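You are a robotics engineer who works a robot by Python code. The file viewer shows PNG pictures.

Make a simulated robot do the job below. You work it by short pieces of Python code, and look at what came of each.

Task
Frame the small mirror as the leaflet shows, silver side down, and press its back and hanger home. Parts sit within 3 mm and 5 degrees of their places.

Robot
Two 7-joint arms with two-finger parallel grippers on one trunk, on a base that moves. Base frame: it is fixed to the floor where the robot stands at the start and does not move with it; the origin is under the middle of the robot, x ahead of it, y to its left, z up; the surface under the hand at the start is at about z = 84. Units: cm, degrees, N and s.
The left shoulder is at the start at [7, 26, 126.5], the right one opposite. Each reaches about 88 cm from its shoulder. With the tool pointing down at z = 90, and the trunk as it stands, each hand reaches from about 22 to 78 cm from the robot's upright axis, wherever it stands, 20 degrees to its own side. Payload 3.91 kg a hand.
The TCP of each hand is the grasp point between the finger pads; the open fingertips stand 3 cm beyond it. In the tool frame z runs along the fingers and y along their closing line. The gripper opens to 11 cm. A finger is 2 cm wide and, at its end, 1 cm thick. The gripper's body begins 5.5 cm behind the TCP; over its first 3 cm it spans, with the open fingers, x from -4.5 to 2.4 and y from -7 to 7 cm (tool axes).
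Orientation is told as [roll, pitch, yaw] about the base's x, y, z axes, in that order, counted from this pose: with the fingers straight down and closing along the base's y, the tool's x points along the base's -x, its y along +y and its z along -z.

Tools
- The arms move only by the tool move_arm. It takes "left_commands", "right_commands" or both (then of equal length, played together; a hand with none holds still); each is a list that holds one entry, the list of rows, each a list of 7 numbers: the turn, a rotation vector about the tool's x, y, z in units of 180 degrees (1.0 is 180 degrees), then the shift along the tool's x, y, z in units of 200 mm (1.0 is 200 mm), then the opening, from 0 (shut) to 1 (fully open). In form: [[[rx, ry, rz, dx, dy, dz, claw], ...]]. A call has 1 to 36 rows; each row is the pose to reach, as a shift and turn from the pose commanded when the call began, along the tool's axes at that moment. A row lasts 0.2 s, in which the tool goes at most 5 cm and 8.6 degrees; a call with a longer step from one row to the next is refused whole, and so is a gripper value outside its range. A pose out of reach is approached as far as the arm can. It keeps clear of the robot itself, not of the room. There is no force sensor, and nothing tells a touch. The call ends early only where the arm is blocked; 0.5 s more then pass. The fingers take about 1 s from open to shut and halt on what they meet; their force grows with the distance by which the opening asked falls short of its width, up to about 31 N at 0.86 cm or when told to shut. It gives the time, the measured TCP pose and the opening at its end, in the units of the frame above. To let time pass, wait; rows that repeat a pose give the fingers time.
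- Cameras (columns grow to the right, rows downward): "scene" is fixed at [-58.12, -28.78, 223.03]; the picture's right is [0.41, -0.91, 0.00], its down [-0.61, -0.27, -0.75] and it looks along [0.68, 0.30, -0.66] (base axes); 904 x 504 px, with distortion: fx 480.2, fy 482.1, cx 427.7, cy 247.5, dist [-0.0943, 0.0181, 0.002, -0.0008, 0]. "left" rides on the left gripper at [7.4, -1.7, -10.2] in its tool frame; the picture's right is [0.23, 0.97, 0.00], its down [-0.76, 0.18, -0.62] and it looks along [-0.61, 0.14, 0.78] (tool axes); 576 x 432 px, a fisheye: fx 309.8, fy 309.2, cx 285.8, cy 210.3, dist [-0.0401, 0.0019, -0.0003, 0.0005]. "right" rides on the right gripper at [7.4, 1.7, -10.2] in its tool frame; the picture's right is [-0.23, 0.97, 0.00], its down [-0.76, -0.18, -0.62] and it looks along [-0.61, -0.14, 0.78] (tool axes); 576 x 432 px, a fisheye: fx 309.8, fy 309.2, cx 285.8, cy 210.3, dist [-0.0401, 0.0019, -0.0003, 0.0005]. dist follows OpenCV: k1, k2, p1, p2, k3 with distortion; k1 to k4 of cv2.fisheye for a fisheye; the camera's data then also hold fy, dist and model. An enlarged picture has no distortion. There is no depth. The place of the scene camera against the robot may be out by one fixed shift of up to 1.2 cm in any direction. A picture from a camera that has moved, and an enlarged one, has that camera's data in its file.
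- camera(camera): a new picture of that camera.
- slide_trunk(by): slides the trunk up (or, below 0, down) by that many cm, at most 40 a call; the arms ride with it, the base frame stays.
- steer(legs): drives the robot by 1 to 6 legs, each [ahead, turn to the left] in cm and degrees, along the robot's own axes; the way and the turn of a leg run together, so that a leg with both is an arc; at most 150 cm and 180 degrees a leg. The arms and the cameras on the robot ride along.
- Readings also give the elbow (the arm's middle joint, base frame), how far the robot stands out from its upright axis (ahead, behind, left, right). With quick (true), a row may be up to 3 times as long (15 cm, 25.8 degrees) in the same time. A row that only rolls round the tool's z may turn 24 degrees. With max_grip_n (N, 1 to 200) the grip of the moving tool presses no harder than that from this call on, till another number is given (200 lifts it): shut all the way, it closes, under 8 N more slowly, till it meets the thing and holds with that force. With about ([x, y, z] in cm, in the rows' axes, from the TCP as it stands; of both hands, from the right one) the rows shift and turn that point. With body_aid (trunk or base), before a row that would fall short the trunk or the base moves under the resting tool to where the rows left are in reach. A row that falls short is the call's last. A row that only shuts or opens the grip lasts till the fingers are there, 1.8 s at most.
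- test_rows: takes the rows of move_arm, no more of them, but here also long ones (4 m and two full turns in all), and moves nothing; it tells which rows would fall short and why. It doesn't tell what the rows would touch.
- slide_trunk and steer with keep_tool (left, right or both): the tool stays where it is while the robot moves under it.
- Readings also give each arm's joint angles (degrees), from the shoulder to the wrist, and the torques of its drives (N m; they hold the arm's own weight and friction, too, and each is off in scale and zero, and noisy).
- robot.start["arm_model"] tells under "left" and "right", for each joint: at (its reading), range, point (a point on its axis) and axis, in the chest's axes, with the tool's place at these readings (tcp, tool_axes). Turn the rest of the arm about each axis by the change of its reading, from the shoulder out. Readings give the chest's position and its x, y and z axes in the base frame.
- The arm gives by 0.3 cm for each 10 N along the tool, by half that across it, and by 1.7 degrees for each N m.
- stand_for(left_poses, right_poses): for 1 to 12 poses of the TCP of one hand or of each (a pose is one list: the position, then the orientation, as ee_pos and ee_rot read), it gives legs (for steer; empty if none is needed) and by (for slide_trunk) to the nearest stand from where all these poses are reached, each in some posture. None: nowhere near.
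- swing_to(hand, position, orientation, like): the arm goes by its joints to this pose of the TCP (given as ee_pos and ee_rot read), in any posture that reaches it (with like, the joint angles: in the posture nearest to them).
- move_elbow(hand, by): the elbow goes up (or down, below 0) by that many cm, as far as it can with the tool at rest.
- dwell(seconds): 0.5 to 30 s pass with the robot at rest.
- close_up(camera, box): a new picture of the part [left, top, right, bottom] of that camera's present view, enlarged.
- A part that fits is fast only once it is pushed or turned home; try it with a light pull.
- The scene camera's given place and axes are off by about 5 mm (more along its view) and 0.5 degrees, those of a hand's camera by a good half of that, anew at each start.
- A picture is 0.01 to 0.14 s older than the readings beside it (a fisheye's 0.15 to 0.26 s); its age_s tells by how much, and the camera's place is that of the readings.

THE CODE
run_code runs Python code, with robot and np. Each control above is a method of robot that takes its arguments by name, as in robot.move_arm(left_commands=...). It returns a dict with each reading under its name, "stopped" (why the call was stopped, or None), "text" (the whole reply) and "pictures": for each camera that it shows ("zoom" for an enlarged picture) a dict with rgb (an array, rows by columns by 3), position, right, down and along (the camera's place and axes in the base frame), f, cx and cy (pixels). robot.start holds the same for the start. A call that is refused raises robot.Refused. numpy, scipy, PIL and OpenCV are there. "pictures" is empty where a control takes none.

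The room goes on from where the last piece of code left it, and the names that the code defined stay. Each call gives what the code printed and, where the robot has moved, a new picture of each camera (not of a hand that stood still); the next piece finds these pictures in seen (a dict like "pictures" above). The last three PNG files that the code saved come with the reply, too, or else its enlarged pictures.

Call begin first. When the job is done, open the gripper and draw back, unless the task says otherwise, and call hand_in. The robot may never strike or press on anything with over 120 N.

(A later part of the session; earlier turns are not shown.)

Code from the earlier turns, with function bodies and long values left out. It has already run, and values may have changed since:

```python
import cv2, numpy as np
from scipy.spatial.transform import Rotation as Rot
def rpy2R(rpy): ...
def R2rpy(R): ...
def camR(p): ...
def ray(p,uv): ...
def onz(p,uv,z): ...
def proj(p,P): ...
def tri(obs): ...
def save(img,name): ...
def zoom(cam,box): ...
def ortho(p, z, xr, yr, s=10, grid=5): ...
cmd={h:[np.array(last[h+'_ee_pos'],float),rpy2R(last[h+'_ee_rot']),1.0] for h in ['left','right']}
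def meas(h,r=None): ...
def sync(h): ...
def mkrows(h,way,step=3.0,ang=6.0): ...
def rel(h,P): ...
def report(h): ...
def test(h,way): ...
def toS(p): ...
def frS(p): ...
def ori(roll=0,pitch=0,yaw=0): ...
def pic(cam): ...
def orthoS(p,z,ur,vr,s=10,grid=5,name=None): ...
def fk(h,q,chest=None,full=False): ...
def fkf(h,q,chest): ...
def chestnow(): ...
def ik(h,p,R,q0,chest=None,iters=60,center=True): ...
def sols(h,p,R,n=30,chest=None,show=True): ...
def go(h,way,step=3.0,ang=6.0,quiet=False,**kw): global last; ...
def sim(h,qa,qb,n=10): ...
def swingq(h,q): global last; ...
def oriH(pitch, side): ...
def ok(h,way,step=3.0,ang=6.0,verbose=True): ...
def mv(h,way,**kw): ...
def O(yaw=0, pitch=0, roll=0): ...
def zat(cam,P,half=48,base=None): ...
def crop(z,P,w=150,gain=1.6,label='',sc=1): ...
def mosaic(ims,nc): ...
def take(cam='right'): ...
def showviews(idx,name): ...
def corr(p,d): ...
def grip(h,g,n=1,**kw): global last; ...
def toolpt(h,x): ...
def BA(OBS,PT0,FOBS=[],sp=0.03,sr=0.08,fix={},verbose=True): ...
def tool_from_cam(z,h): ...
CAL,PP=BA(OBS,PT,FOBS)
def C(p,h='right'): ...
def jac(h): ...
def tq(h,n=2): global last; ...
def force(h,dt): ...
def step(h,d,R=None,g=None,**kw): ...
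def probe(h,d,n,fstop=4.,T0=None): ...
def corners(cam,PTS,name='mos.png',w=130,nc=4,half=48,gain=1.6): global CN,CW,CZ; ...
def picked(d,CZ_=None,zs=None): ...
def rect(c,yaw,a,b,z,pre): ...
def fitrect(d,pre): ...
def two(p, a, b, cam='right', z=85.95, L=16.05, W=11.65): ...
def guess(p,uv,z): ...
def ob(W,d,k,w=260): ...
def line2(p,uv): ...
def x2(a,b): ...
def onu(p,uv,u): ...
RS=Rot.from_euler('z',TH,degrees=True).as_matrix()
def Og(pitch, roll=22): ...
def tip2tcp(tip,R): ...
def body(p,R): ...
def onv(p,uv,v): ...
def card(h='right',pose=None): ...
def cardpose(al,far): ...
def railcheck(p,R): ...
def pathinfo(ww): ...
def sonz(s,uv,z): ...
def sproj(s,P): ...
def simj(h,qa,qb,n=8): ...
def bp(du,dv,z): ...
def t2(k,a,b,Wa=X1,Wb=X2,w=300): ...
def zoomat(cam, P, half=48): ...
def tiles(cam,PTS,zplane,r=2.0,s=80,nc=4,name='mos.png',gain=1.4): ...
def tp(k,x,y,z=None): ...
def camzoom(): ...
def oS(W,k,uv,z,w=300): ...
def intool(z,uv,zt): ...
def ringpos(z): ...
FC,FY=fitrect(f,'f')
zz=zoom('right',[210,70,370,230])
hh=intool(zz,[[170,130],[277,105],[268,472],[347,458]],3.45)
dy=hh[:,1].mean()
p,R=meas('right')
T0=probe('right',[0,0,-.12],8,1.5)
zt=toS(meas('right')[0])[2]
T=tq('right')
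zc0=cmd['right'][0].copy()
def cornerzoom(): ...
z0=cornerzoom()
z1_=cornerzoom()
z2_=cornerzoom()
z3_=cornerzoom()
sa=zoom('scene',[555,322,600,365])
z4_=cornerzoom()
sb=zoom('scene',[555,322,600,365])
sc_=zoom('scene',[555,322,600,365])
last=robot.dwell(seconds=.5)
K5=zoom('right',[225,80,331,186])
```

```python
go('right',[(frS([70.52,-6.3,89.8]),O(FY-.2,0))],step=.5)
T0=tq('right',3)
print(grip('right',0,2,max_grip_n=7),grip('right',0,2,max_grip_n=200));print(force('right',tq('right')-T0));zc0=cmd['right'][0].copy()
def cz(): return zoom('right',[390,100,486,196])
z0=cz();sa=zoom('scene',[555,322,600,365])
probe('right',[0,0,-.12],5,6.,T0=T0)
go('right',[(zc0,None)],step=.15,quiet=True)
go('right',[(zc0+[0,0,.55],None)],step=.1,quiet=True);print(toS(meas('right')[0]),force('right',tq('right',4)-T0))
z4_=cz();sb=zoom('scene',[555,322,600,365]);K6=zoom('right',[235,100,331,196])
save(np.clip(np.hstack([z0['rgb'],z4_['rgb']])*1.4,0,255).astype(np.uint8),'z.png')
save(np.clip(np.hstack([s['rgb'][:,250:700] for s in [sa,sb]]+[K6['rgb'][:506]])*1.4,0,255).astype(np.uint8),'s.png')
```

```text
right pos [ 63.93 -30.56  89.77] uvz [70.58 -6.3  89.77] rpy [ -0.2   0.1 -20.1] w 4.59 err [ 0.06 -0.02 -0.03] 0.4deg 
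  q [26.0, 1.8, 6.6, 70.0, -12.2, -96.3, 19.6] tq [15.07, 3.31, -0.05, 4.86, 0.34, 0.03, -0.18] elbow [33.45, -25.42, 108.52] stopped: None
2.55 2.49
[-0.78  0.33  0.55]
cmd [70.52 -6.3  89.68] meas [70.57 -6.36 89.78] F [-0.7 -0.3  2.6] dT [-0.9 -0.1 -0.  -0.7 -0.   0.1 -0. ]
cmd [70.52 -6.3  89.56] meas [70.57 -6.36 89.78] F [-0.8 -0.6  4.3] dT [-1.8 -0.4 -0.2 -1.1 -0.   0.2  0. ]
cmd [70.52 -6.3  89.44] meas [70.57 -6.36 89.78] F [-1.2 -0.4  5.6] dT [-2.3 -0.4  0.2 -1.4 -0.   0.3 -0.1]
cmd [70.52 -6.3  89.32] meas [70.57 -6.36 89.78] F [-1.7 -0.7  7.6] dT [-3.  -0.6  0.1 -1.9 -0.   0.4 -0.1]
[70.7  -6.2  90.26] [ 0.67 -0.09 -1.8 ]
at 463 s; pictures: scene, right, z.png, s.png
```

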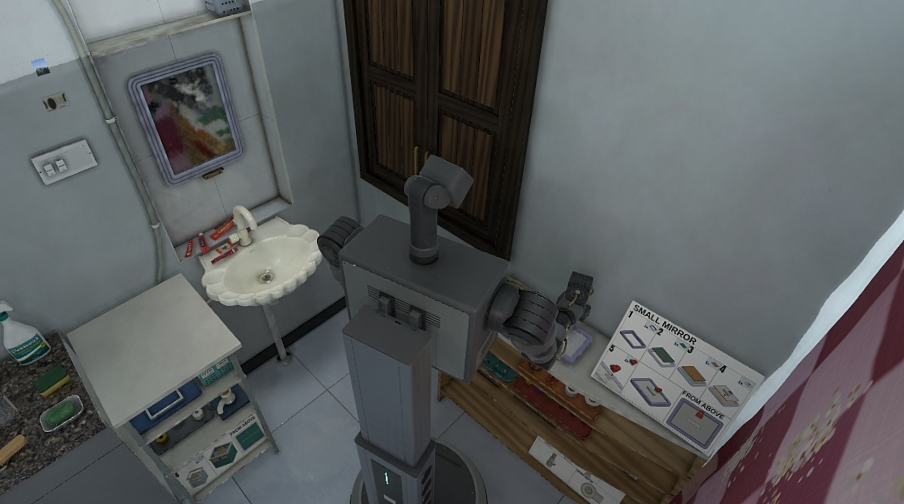

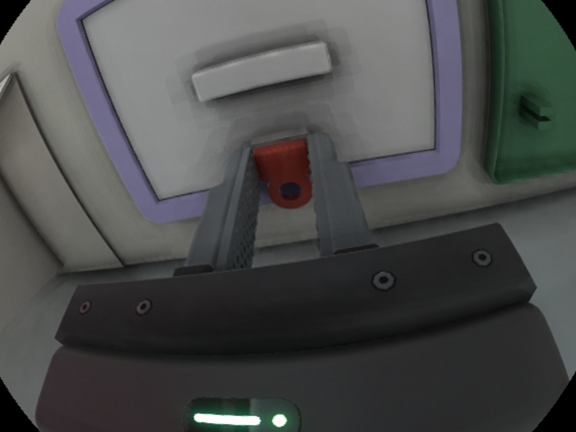

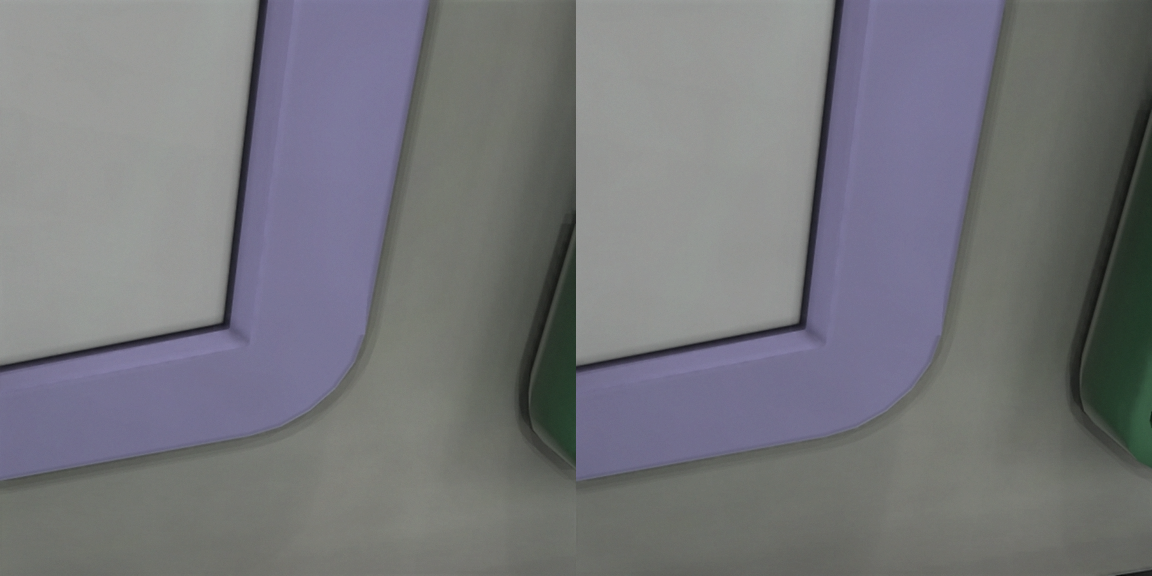

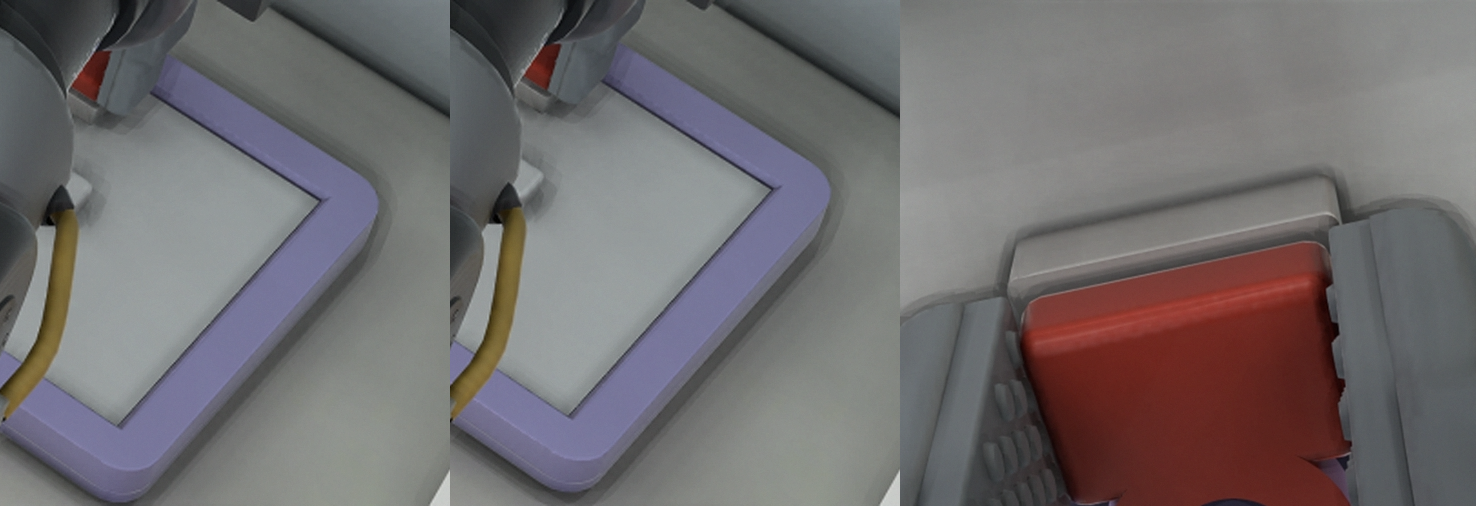

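```python
go('right',[(zc0+[0,0,.1],None)],step=.1,quiet=True)
probe('right',[0,0,-.1],4,1.,T0=T0)
print(grip('right',.42,2))
go('right',[(cmd['right'][0]+[0,0,1.5],None),(cmd['right'][0]+frS([-1,0,3.1]),None)],step=.7)
mv('right',[(frS([66.5,-6.4,93]),O(-45,0),.42),(frS([66.2,-6.45,92.5]),O(-90+FY,0),.23)],step=2,ang=6)
sync('left')
def Oh(yaw,up=0): return RS@Rot.from_euler('z',yaw,degrees=True).as_matrix()@rpy2R([0,-90-up,0])
qa=np.array(last['left_joint angles'])
for P,yaw in [([52,33,97.5],-45),([50,36,97.5],-40)]:
    for q0 in ([-10,20,-20,100,-50,10,0],[-10,20,-20,100,50,10,0]):
        q,e,m,pts=ik('left',frS(P),Oh(yaw),q0);print(P,yaw,np.round(q),round(e,2),round(m),'elbow',np.round(toS(pts[3])))
```

```text
cmd [70.52 -6.3  89.8 ] meas [70.65 -6.22 89.7 ] F [ 0.3 -1.  -0.2] dT [ 0.1 -0.7 -0.3  0.  -0.   0.   0. ]
cmd [70.52 -6.3  89.7 ] meas [70.63 -6.26 89.7 ] F [-0.3 -0.3  2.7] dT [-1.3 -0.4  0.2 -0.7 -0.   0.1 -0. ]
4.6
right pos [ 62.84 -30.17  92.75] uvz [69.42 -6.31 92.75] rpy [  0.    0.  -20.3] w 4.6 err [-0.1   0.02 -0.05] 0.1deg 
  q [24.7, 0.7, 7.9, 77.8, -12.4, -102.7, 18.9] tq [15.23, 3.28, -0.36, 4.65, 0.36, -0.03, -0.16] elbow [32.67, -24.43, 108.1] stopped: None
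right pos [ 59.86 -29.34  92.46] uvz [66.34 -6.58 92.46] rpy [   0.1    0.1 -110.4] w 3.06 err [ 0.09 -0.17 -0.04] 0.2deg 
  q [20.0, 4.4, -6.9, 84.5, 25.6, -105.3, 84.6] tq [14.19, 2.94, 0.34, 4.39, 0.42, 0.04, -0.15] elbow [29.69, -25.87, 106.85] stopped: None
[52, 33, 97.5] -45 [  7.  27. -27.  85. -32.  24.  17.] 0.0 50 elbow [ 11.  52. 107.]
[52, 33, 97.5] -45 [ 13.  35. -47.  86. -10.  27.  29.] 0.0 58 elbow [ 12.  56. 110.]
[50, 36, 97.5] -40 [  1.  28. -21.  88. -31.  23.  17.] 0.0 51 elbow [  7.  52. 107.]
[50, 36, 97.5] -40 [  8.  38. -45.  90.  -5.  26.  30.] 0.0 54 elbow [  9.  58. 111.]
at 474 s; pictures: scene, right
```

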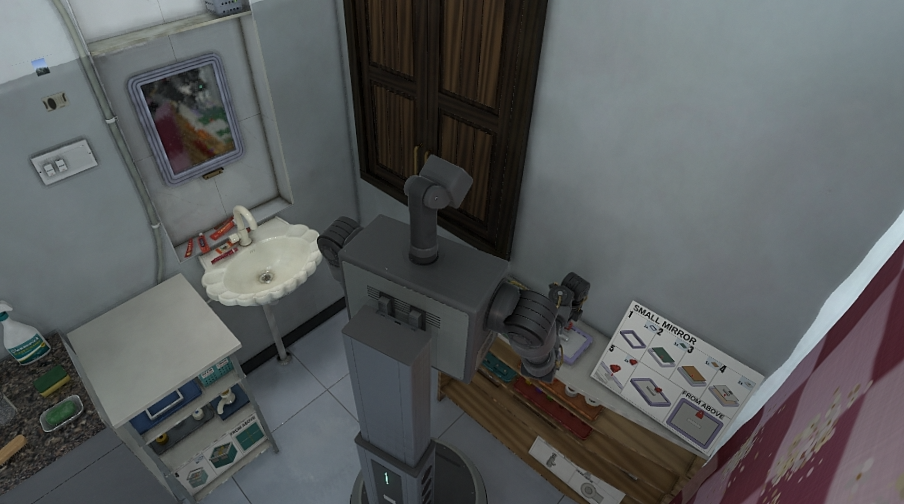

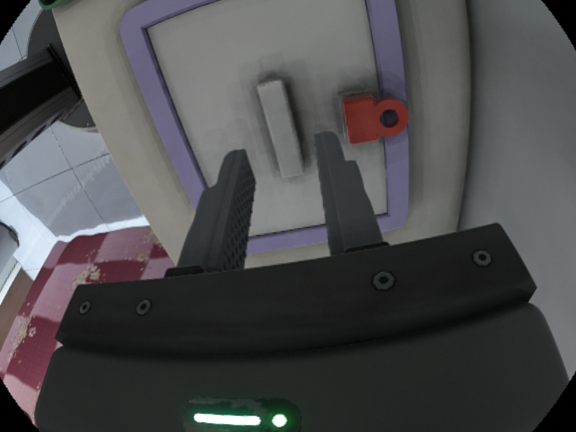

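```python
qL,e,m,pts=ik('left',frS([52,32,98]),Oh(-55),[7,27,-27,85,-32,24,17]);print(qL,e,m)
simj('left',np.array(last['left_joint angles']),qL,6)
ww=[(frS([66.2,-6.45,89]),O(-90+FY,0)),(frS([66,-6,93]),O(-90,0)),(frS([63,-1,98]),O(-90,8,22))]
print(ok('right',ww,step=1.5,ang=3))
print(ok('right',ww[:2]+[(frS([63,-1,99]),O(-90,5,30))],step=1.5,ang=3))
```

```text
[ 15.67  31.34 -39.13  80.84 -31.62  31.86  20.63] 2.864289338439558e-14 52.384716966870045
0.00 [ 48.57  42.71 105.76] hand zmin 103.0 umax 53.0 vmin 34.5 vmax 49.7 elbow [ 15.  32. 104.]
0.17 [ 53.29  47.68 108.53] hand zmin 104.2 umax 58.2 vmin 38.6 vmax 54.9 elbow [ 15.  36. 104.]
0.33 [ 58.88  47.52 112.03] hand zmin 107.5 umax 63.9 vmin 37.7 vmax 54.5 elbow [ 15.  40. 104.]
0.50 [ 63.07  42.76 112.8 ] hand zmin 106.7 umax 67.3 vmin 33.5 vmax 49.2 elbow [ 15.  44. 105.]
0.67 [ 63.6   36.45 109.43] hand zmin 103.1 umax 67.4 vmin 29.4 vmax 44.6 elbow [ 15.  48. 106.]
0.83 [ 59.56  32.16 103.42] hand zmin 98.3 umax 65.6 vmin 25.1 vmax 41.4 elbow [ 15.  52. 108.]
1.00 [52. 32. 98.] hand zmin 95.6 umax 59.0 vmin 25.8 vmax 40.5 elbow [ 14.  55. 110.]
True
True
at 474 s; pictures: scene
```

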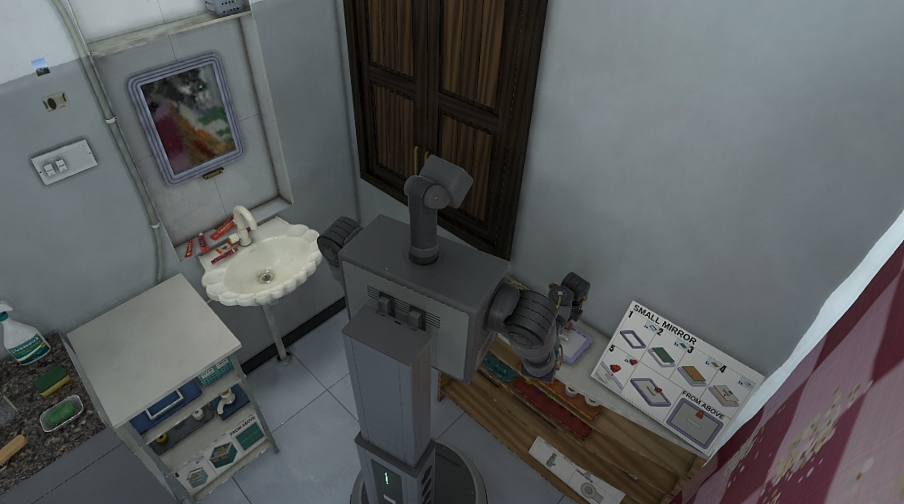

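```python
qa=np.array(last['left_joint angles']);qm=(qa+qL)/2;qm[3]=118;qm[0]=-6
simj('left',qa,qm,3);simj('left',qm,qL,3)
swingq('left',qm)
if not last['stopped']: swingq('left',qL)
```

```text
0.00 [ 48.57  42.71 105.76] hand zmin 103.0 umax 53.0 vmin 34.5 vmax 49.7 elbow [ 15.  32. 104.]
0.33 [ 49.94  46.83 107.02] hand zmin 102.8 umax 54.8 vmin 37.9 vmax 54.0 elbow [ 12.  35. 103.]
0.67 [ 52.37  45.4  109.1 ] hand zmin 104.7 umax 57.2 vmin 35.7 vmax 52.5 elbow [  8.  38. 103.]
1.00 [ 53.16  38.62 109.18] hand zmin 104.1 umax 57.0 vmin 29.6 vmax 45.3 elbow [  5.  42. 104.]
0.00 [ 53.16  38.62 109.18] hand zmin 104.1 umax 57.0 vmin 29.6 vmax 45.3 elbow [  5.  42. 104.]
0.33 [ 56.51  32.52 107.12] hand zmin 101.4 umax 60.7 vmin 25.7 vmax 41.0 elbow [  9.  46. 105.]
0.67 [ 55.62  29.61 102.31] hand zmin 97.5 umax 61.8 vmin 22.6 vmax 38.8 elbow [ 12.  51. 107.]
1.00 [52. 32. 98.] hand zmin 95.6 umax 59.0 vmin 25.8 vmax 40.5 elbow [ 14.  55. 110.]
left pos [ 63.42  17.61 109.19] uvz [ 53.27  38.66 109.19] rpy [ 85.6 -63.3 -97.7] w 11.02 err [0. 0. 0.] 0.0deg 
  q [10.8, 29.2, -62.0, 116.9, 57.1, -24.4, -18.7] tq [10.21, 2.63, 6.03, 6.28, 0.3, 0.72, 0.07] elbow [29.11, 45.39, 107.99] stopped: None
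left pos [59.95 11.85 97.98] uvz [52.03 32.05 97.98] rpy [-155.3  -89.9   79.8] w 11.02 err [0. 0. 0.] 0.0deg 
  q [15.8, 31.7, -40.0, 80.9, -30.8, 32.4, 21.1] tq [13.72, 4.5, 6.89, 5.55, 0.81, 0.75, -0.03] elbow [33.25, 46.91, 109.89] stopped: None
at 478 s; pictures: scene, right, left
```

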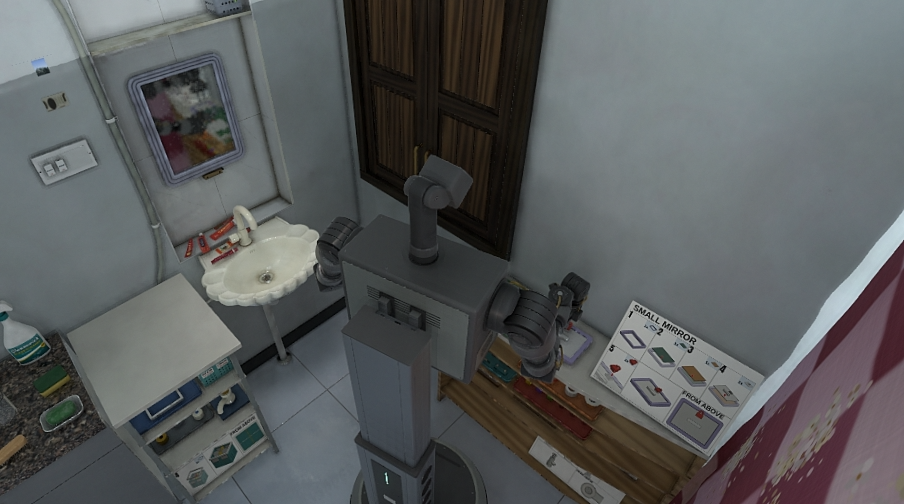

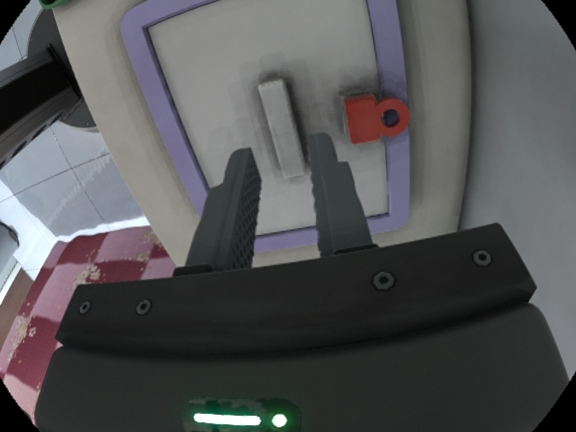

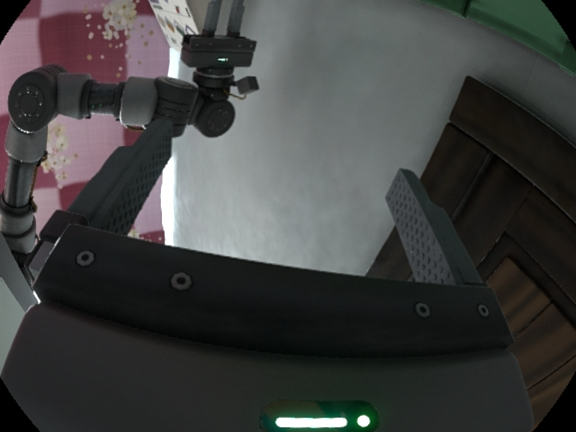

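```python
zl=zoom('left',[170,0,290,10]);uv=proj(zl,frS([70.5,-6.3,86.6]))[0];print(uv)
save(np.clip(zl['rgb'][::-1,::-1]*1.5,0,255).astype(np.uint8),'zl.png')
sync('right');cmd['right'][2]=.23
zz=zoom('right',[210,50,370,210])
go('right',[(frS([66.25,-6.5,90.3]),O(-90+FY,0))],step=.6)
zz=zoom('right',[210,70,370,230]);save(np.clip(zz['rgb']*1.3,0,255).astype(np.uint8),'z.png')
```

```text
[439.93 130.25]
right pos [ 59.83 -29.11  90.28] uvz [66.23 -6.37 90.28] rpy [   0.1    0.  -109.9] w 2.5 err [ 0.03  0.13 -0.02] 0.4deg 
  q [19.6, 3.1, -5.4, 81.1, 25.3, -101.4, 83.1] tq [13.42, 3.1, 0.23, 4.95, 0.33, 0.03, -0.18] elbow [29.59, -25.15, 106.69] stopped: None
at 480 s; pictures: scene, right, left, zl.png, z.png
```

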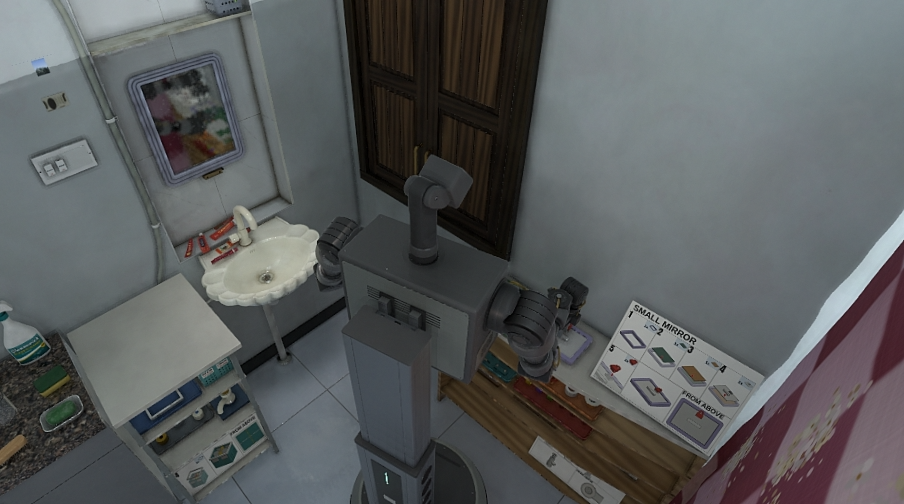

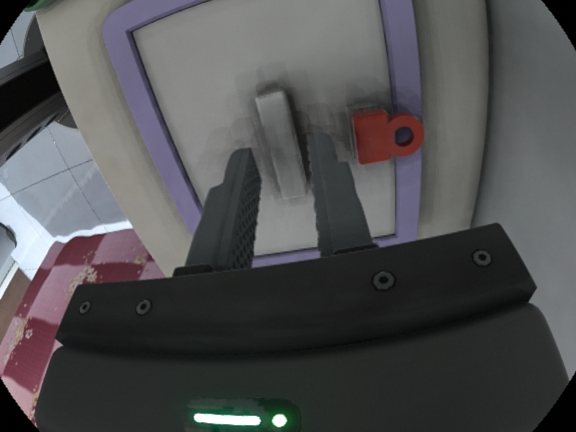

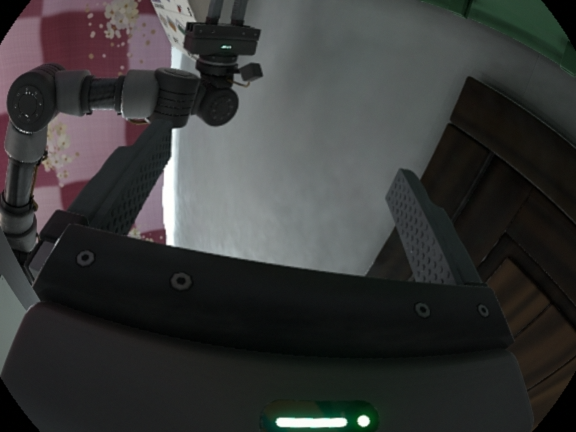

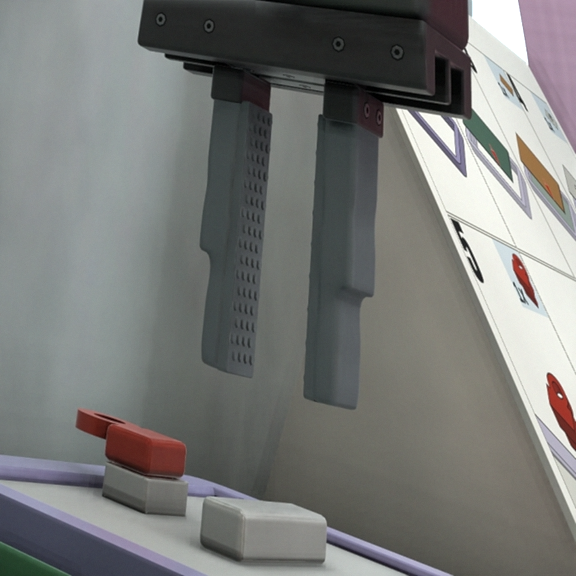

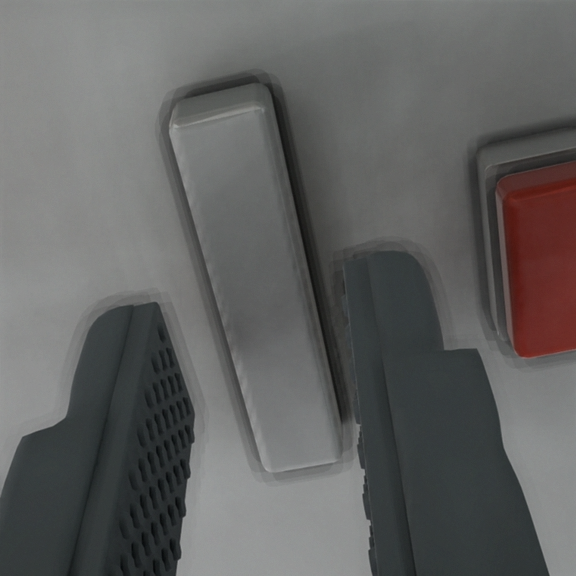

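```python
p,R=meas('right')
go('right',[(cmd['right'][0]+R[:,1]*.1+R[:,0]*.15+[0,0,-1.4],None)],step=.4)
T0=tq('right',3)
print(grip('right',0,2,max_grip_n=7),grip('right',0,2,max_grip_n=200));print(force('right',tq('right')-T0));home=(cmd['right'][0].copy(),cmd['right'][1].copy())
z0=cornerzoom()
go('right',[(home[0]+[0,0,1],None)],step=.2,quiet=True);F=force('right',tq('right',3)-T0);print(F)
if F[2]<-1.2:
    mv('right',[(frS([66,-6,93]),O(-90,0)),(frS([63,-1,99]),O(-90,5,28))],step=.8,ang=2)
    last=robot.dwell(seconds=.5)
    c=toolpt('right',[0,0,4.5]);print(c)
    zl=zoomat('left',c,60) if 'left' in CAL else None
    b=pic('left');uv=proj(b,frS(c))[0];print(uv)
    zl=zoom('left',[uv[0]-75,max(0,uv[1]-50),uv[0]+75,uv[1]+min(50,max(5,uv[1]))]);save(np.clip(zl['rgb'][::-1,::-1]*1.5,0,255).astype(np.uint8),'zl.png')
```

```text
right pos [ 60.01 -29.02  88.89] uvz [66.37 -6.22 88.89] rpy [   0.1    0.1 -109.8] w 2.5 err [ 0.06  0.11 -0.01] 0.5deg 
  q [19.6, 2.2, -4.5, 78.5, 25.1, -98.7, 82.4] tq [13.43, 2.72, 0.12, 4.88, 0.27, -0.02, -0.16] elbow [29.75, -24.74, 106.34] stopped: None
1.36 1.28
[-0.64 -0.51  0.63]
[-0.24 -0.26 -1.63]
right pos [ 58.63 -22.92  98.93] uvz [62.94 -0.99 98.93] rpy [   5.    27.7 -110.1] w 1.28 err [-0.05  0.03 -0.07] 0.5deg 
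  q [17.6, -10.4, 11.8, 101.6, 36.8, -113.5, 62.6] tq [13.66, 0.82, -1.6, 5.16, 0.0, -0.19, -0.22] elbow [29.09, -16.95, 106.61] stopped: None
[63.31  1.1  94.95]
[228.83  26.55]
at 493 s; pictures: scene, right, left, zl.png
```

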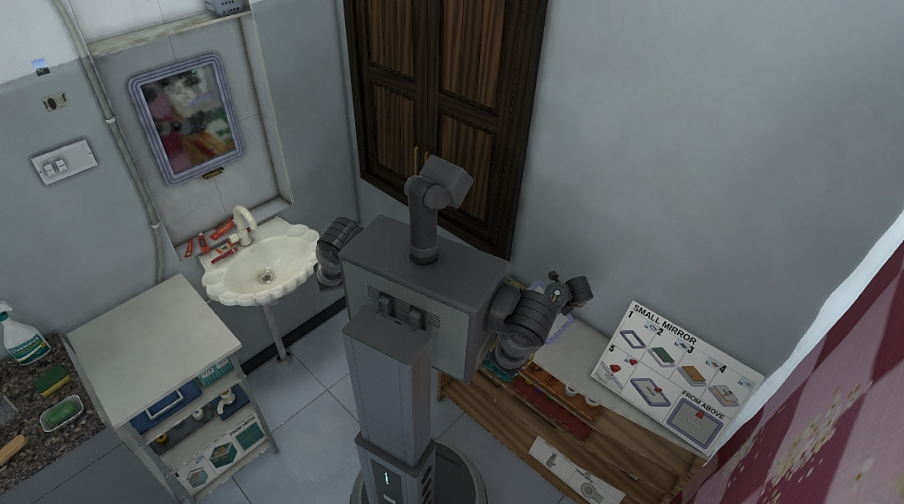

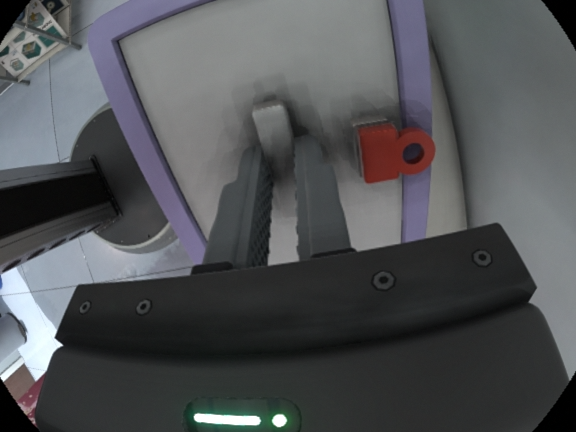

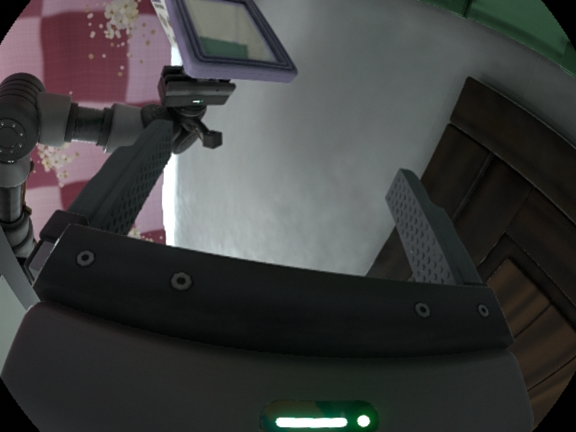

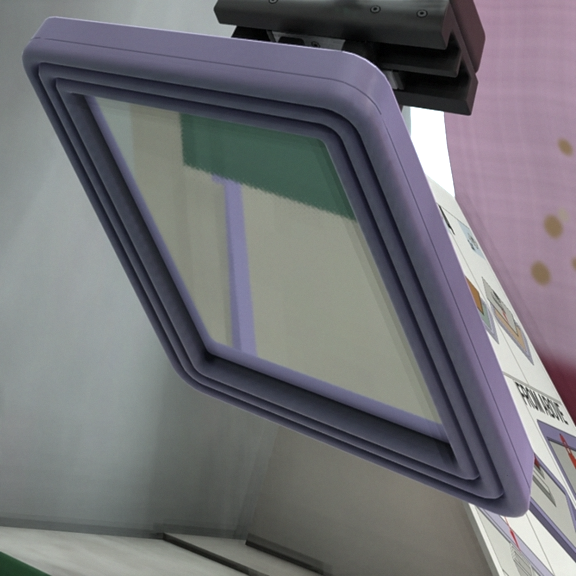

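```python
hp=home[0]+frS([.05,0,0])
mv('right',[(frS([66,-6,93]),O(-90,0)),(hp+[0,0,1.2],home[1])],step=.8,ang=2)
go('right',[(hp+[0,0,.3],None)],step=.2,quiet=True)
probe('right',[0,0,-.1],8,1.2,T0=T0)
z4_=cornerzoom();save(np.clip(np.hstack([z0['rgb'],z4_['rgb']])*1.4,0,255).astype(np.uint8),'z.png')
print(grip('right',.23,2))
go('right',[(cmd['right'][0]+[0,0,1.5],None),(cmd['right'][0]+[0,0,3.8],None)],step=.7)
mv('right',[(frS([66,-5,95]),O(-90,2),.5),(frS([66,-3,98]),O(-90,3),1)],step=1.5)
last=robot.dwell(seconds=1)
PTS={**rect(FC,0,12.2,16.62,85.6,'f'),'han':[71,FC[1]+.1,86.8]}
C9=corners('right',PTS,w=170,nc=3)
```

```text
right pos [ 59.94 -29.14  90.07] uvz [66.34 -6.36 90.07] rpy [  -0.2   -0.1 -110.1] w 1.28 err [-0.06  0.01 -0.03] 0.3deg 
  q [20.3, 3.4, -7.4, 79.8, 30.8, -101.3, 79.5] tq [14.93, 3.07, 0.63, 5.24, 0.22, -0.01, -0.24] elbow [30.31, -25.19, 106.94] stopped: None
cmd [66.4  -6.35 89.1 ] meas [66.32 -6.23 89.09] F [-0.2 -0.2 -2.3] dT [ 1.3 -0.2  0.1  0.7  0.   0.  -0. ]
cmd [66.4  -6.35 89.  ] meas [66.41 -6.42 89.11] F [-0.4 -0.  -1.6] dT [ 1.2  0.   0.1  0.4  0.   0.  -0. ]
cmd [66.4  -6.35 88.9 ] meas [66.38 -6.41 88.84] F [ 0.2 -0.  -1.5] dT [ 0.6 -0.2  0.2  0.4 -0.  -0.1 -0. ]
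cmd [66.4  -6.35 88.8 ] meas [66.33 -6.26 88.87] F [-0.1 -0.5  0.6] dT [ 0.  -0.2 -0.3 -0.2  0.1 -0.   0.1]
cmd [66.4  -6.35 88.7 ] meas [66.33 -6.26 88.87] F [-0.5 -0.7  2.5] dT [-0.6 -0.4 -0.3 -0.8  0.   0.   0. ]
2.52
right pos [ 60.07 -29.06  92.61] uvz [66.44 -6.24 92.61] rpy [   0.1   -0.1 -110.1] w 2.52 err [0.07 0.09 0.11] 0.2deg 
  q [20.9, 5.2, -9.6, 83.6, 31.4, -105.7, 80.8] tq [14.07, 2.95, 0.61, 4.65, 0.19, -0.1, -0.17] elbow [30.27, -26.48, 106.88] stopped: None
right pos [ 60.72 -25.79  98.03] uvz [65.9  -2.95 98.03] rpy [   2.9    0.1 -110.1] w 10.99 err [-0.07  0.08  0.03] 0.4deg 
  q [22.8, 7.5, -17.9, 92.8, 32.2, -113.4, 88.7] tq [14.26, 2.73, 1.66, 4.51, 0.32, 0.06, -0.24] elbow [30.85, -27.67, 107.57] stopped: None
at 511 s; pictures: scene, right, left, z.png, mos.png
```

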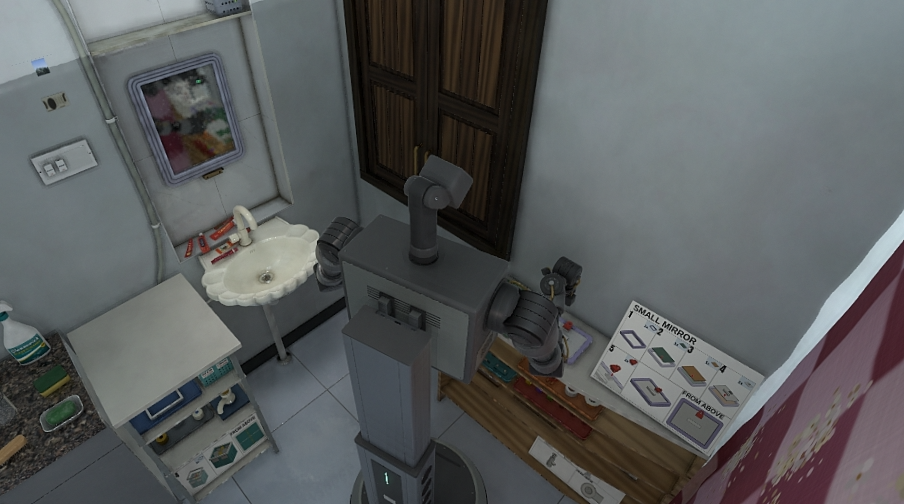

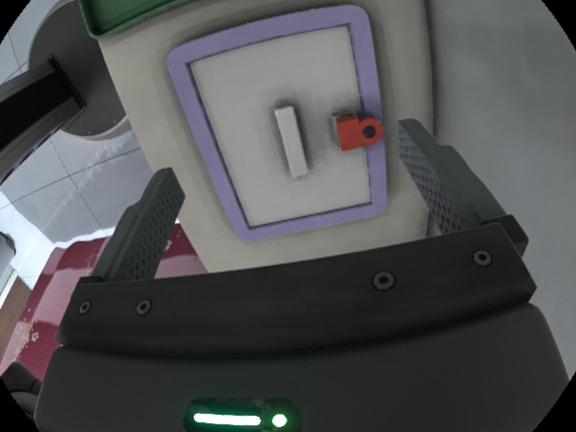

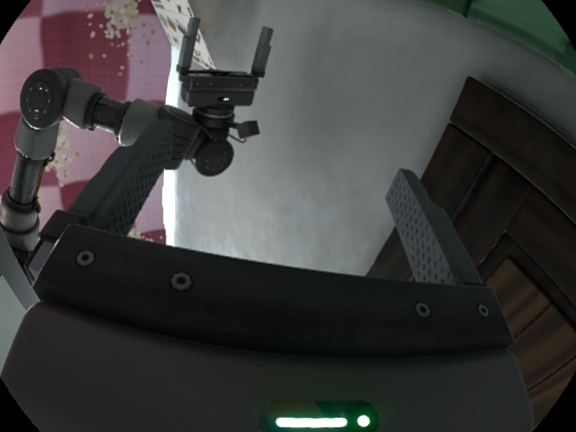

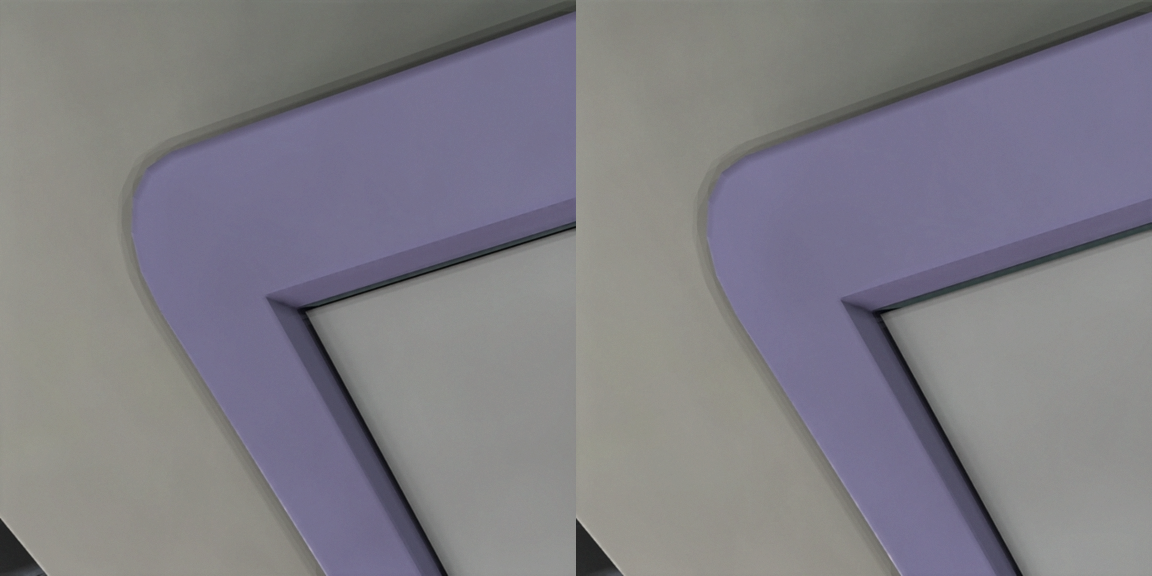

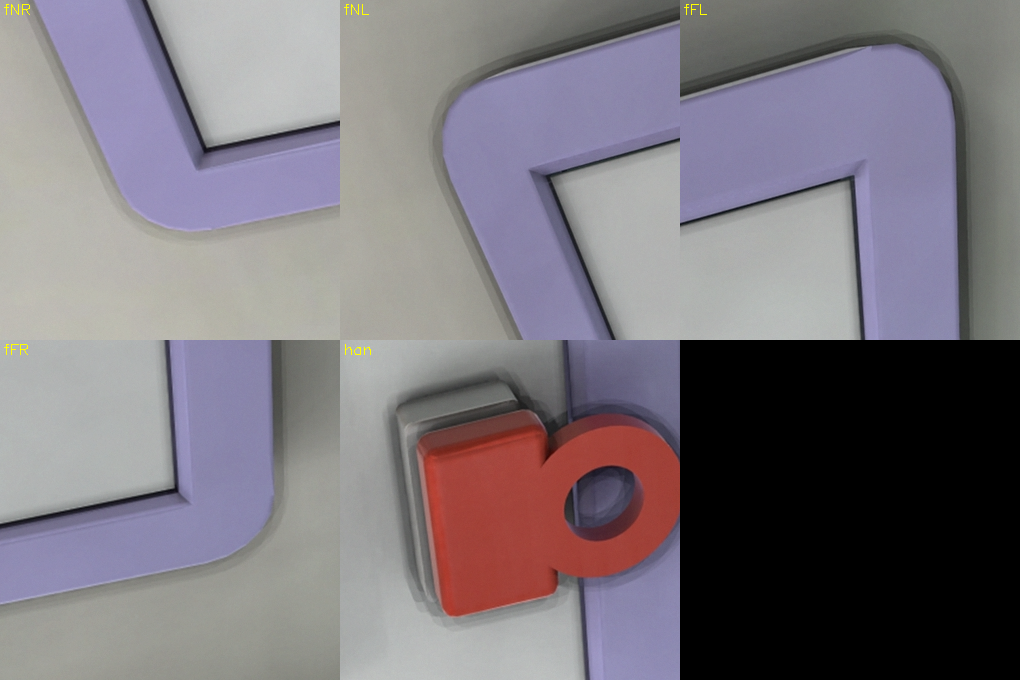

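```python
f=picked({'fNR':(196,169),'fNL':(529,170),'fFL':(867,159),'fFR':(191,504)});fitrect(f,'f')
b=picked({'fNR':(206,148),'fNL':(551,179),'fFL':(849,179),'fFR':(174,489)},zs=85.35);fitrect(b,'f')
mv('right',[(frS([60,-6,103]),O(-90,22),1)],step=1.5,ang=4)
sync('left');mv('left',[(cmd['left'][0]+frS([-6,5,5]),None,1)],step=1.5)
last=robot.steer(legs=[[-10,0]]);sync('left');sync('right');report('right');report('left')
last=robot.dwell(seconds=2)
s=zoom('scene',[450,240,650,390]);save(np.clip(s['rgb']*1.4,0,255).astype(np.uint8),'s.png')
```

```text
f centre [66.36 -6.45] size 12.16 x 16.57 yaw 0.42 0.40
f centre [66.36 -6.46] size 11.70 x 16.14 yaw 0.46 0.44
right pos [ 54.06 -26.42 103.15] uvz [ 59.88  -5.87 103.15] rpy [  21.8   -0.2 -110.3] w 10.99 err [-0.06  0.17  0.15] 0.3deg 
  q [12.5, 22.3, -30.3, 122.0, 32.9, -108.5, 105.5] tq [10.46, 4.77, 2.82, 4.03, 0.5, 0.3, -0.25] elbow [23.38, -35.76, 107.05] stopped: None
left pos [ 55.98  18.67 102.99] uvz [ 45.93  37.05 102.99] rpy [151.6 -89.9 132.9] w 11.02 err [-0.12  0.05  0.01] 0.0deg 
  q [6.4, 42.9, -31.9, 96.9, -29.6, 31.6, 27.7] tq [11.25, 8.21, 7.8, 4.92, 1.0, 0.65, -0.01] elbow [28.32, 54.0, 112.84] stopped: None
right pos [ 44.21 -25.35 103.02] uvz [ 50.28  -8.31 103.02] rpy [  21.8    0.  -110.3] w 10.99 err [0. 0. 0.] 0.0deg 
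  q [12.5, 22.3, -30.3, 122.0, 32.9, -108.6, 105.5] tq [10.45, 5.22, 2.69, 3.96, 0.43, 0.3, -0.18] elbow [13.46, -34.63, 107.14] stopped: None
left pos [ 46.27  19.66 102.84] uvz [ 36.48  34.59 102.84] rpy [-152.9  -89.8   77.4] w 11.02 err [0. 0. 0.] 0.0deg 
  q [6.5, 42.9, -32.0, 96.8, -29.6, 31.8, 27.6] tq [10.83, 8.47, 8.05, 5.35, 0.94, 0.66, 0.0] elbow [18.39, 54.98, 112.89] stopped: None
at 518 s; pictures: scene, right, left, s.png
```

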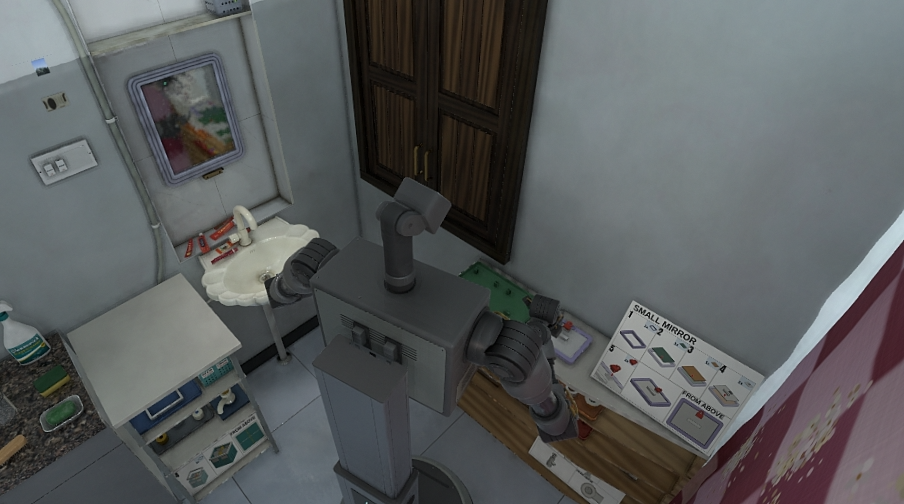

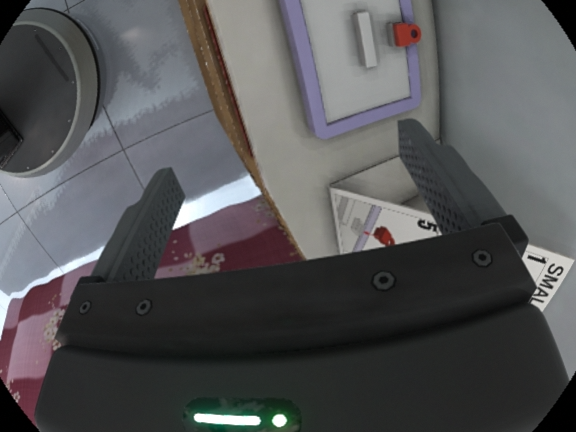

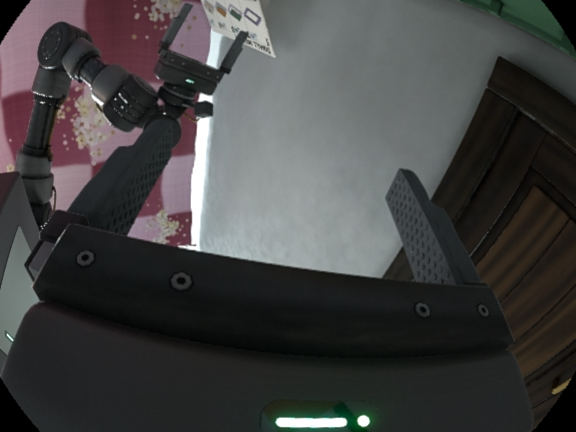

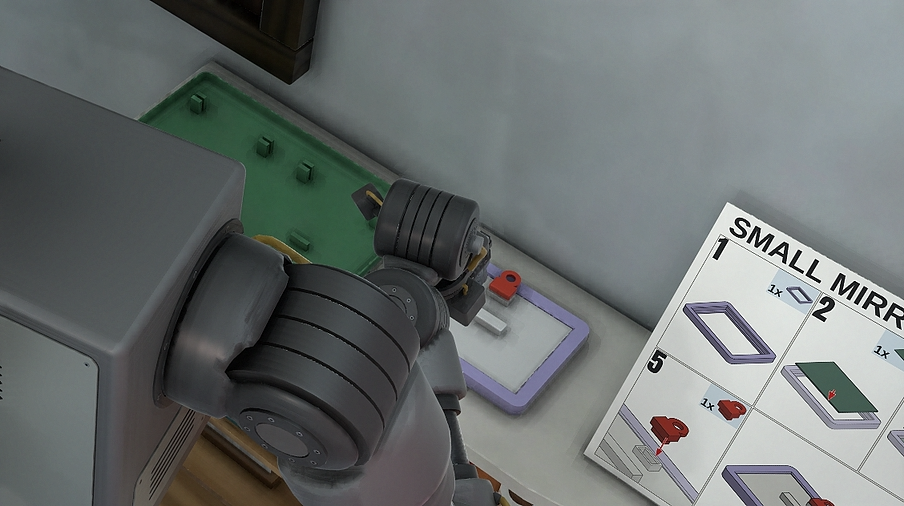

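Request:
hand_in()

```text
Handed in.
```

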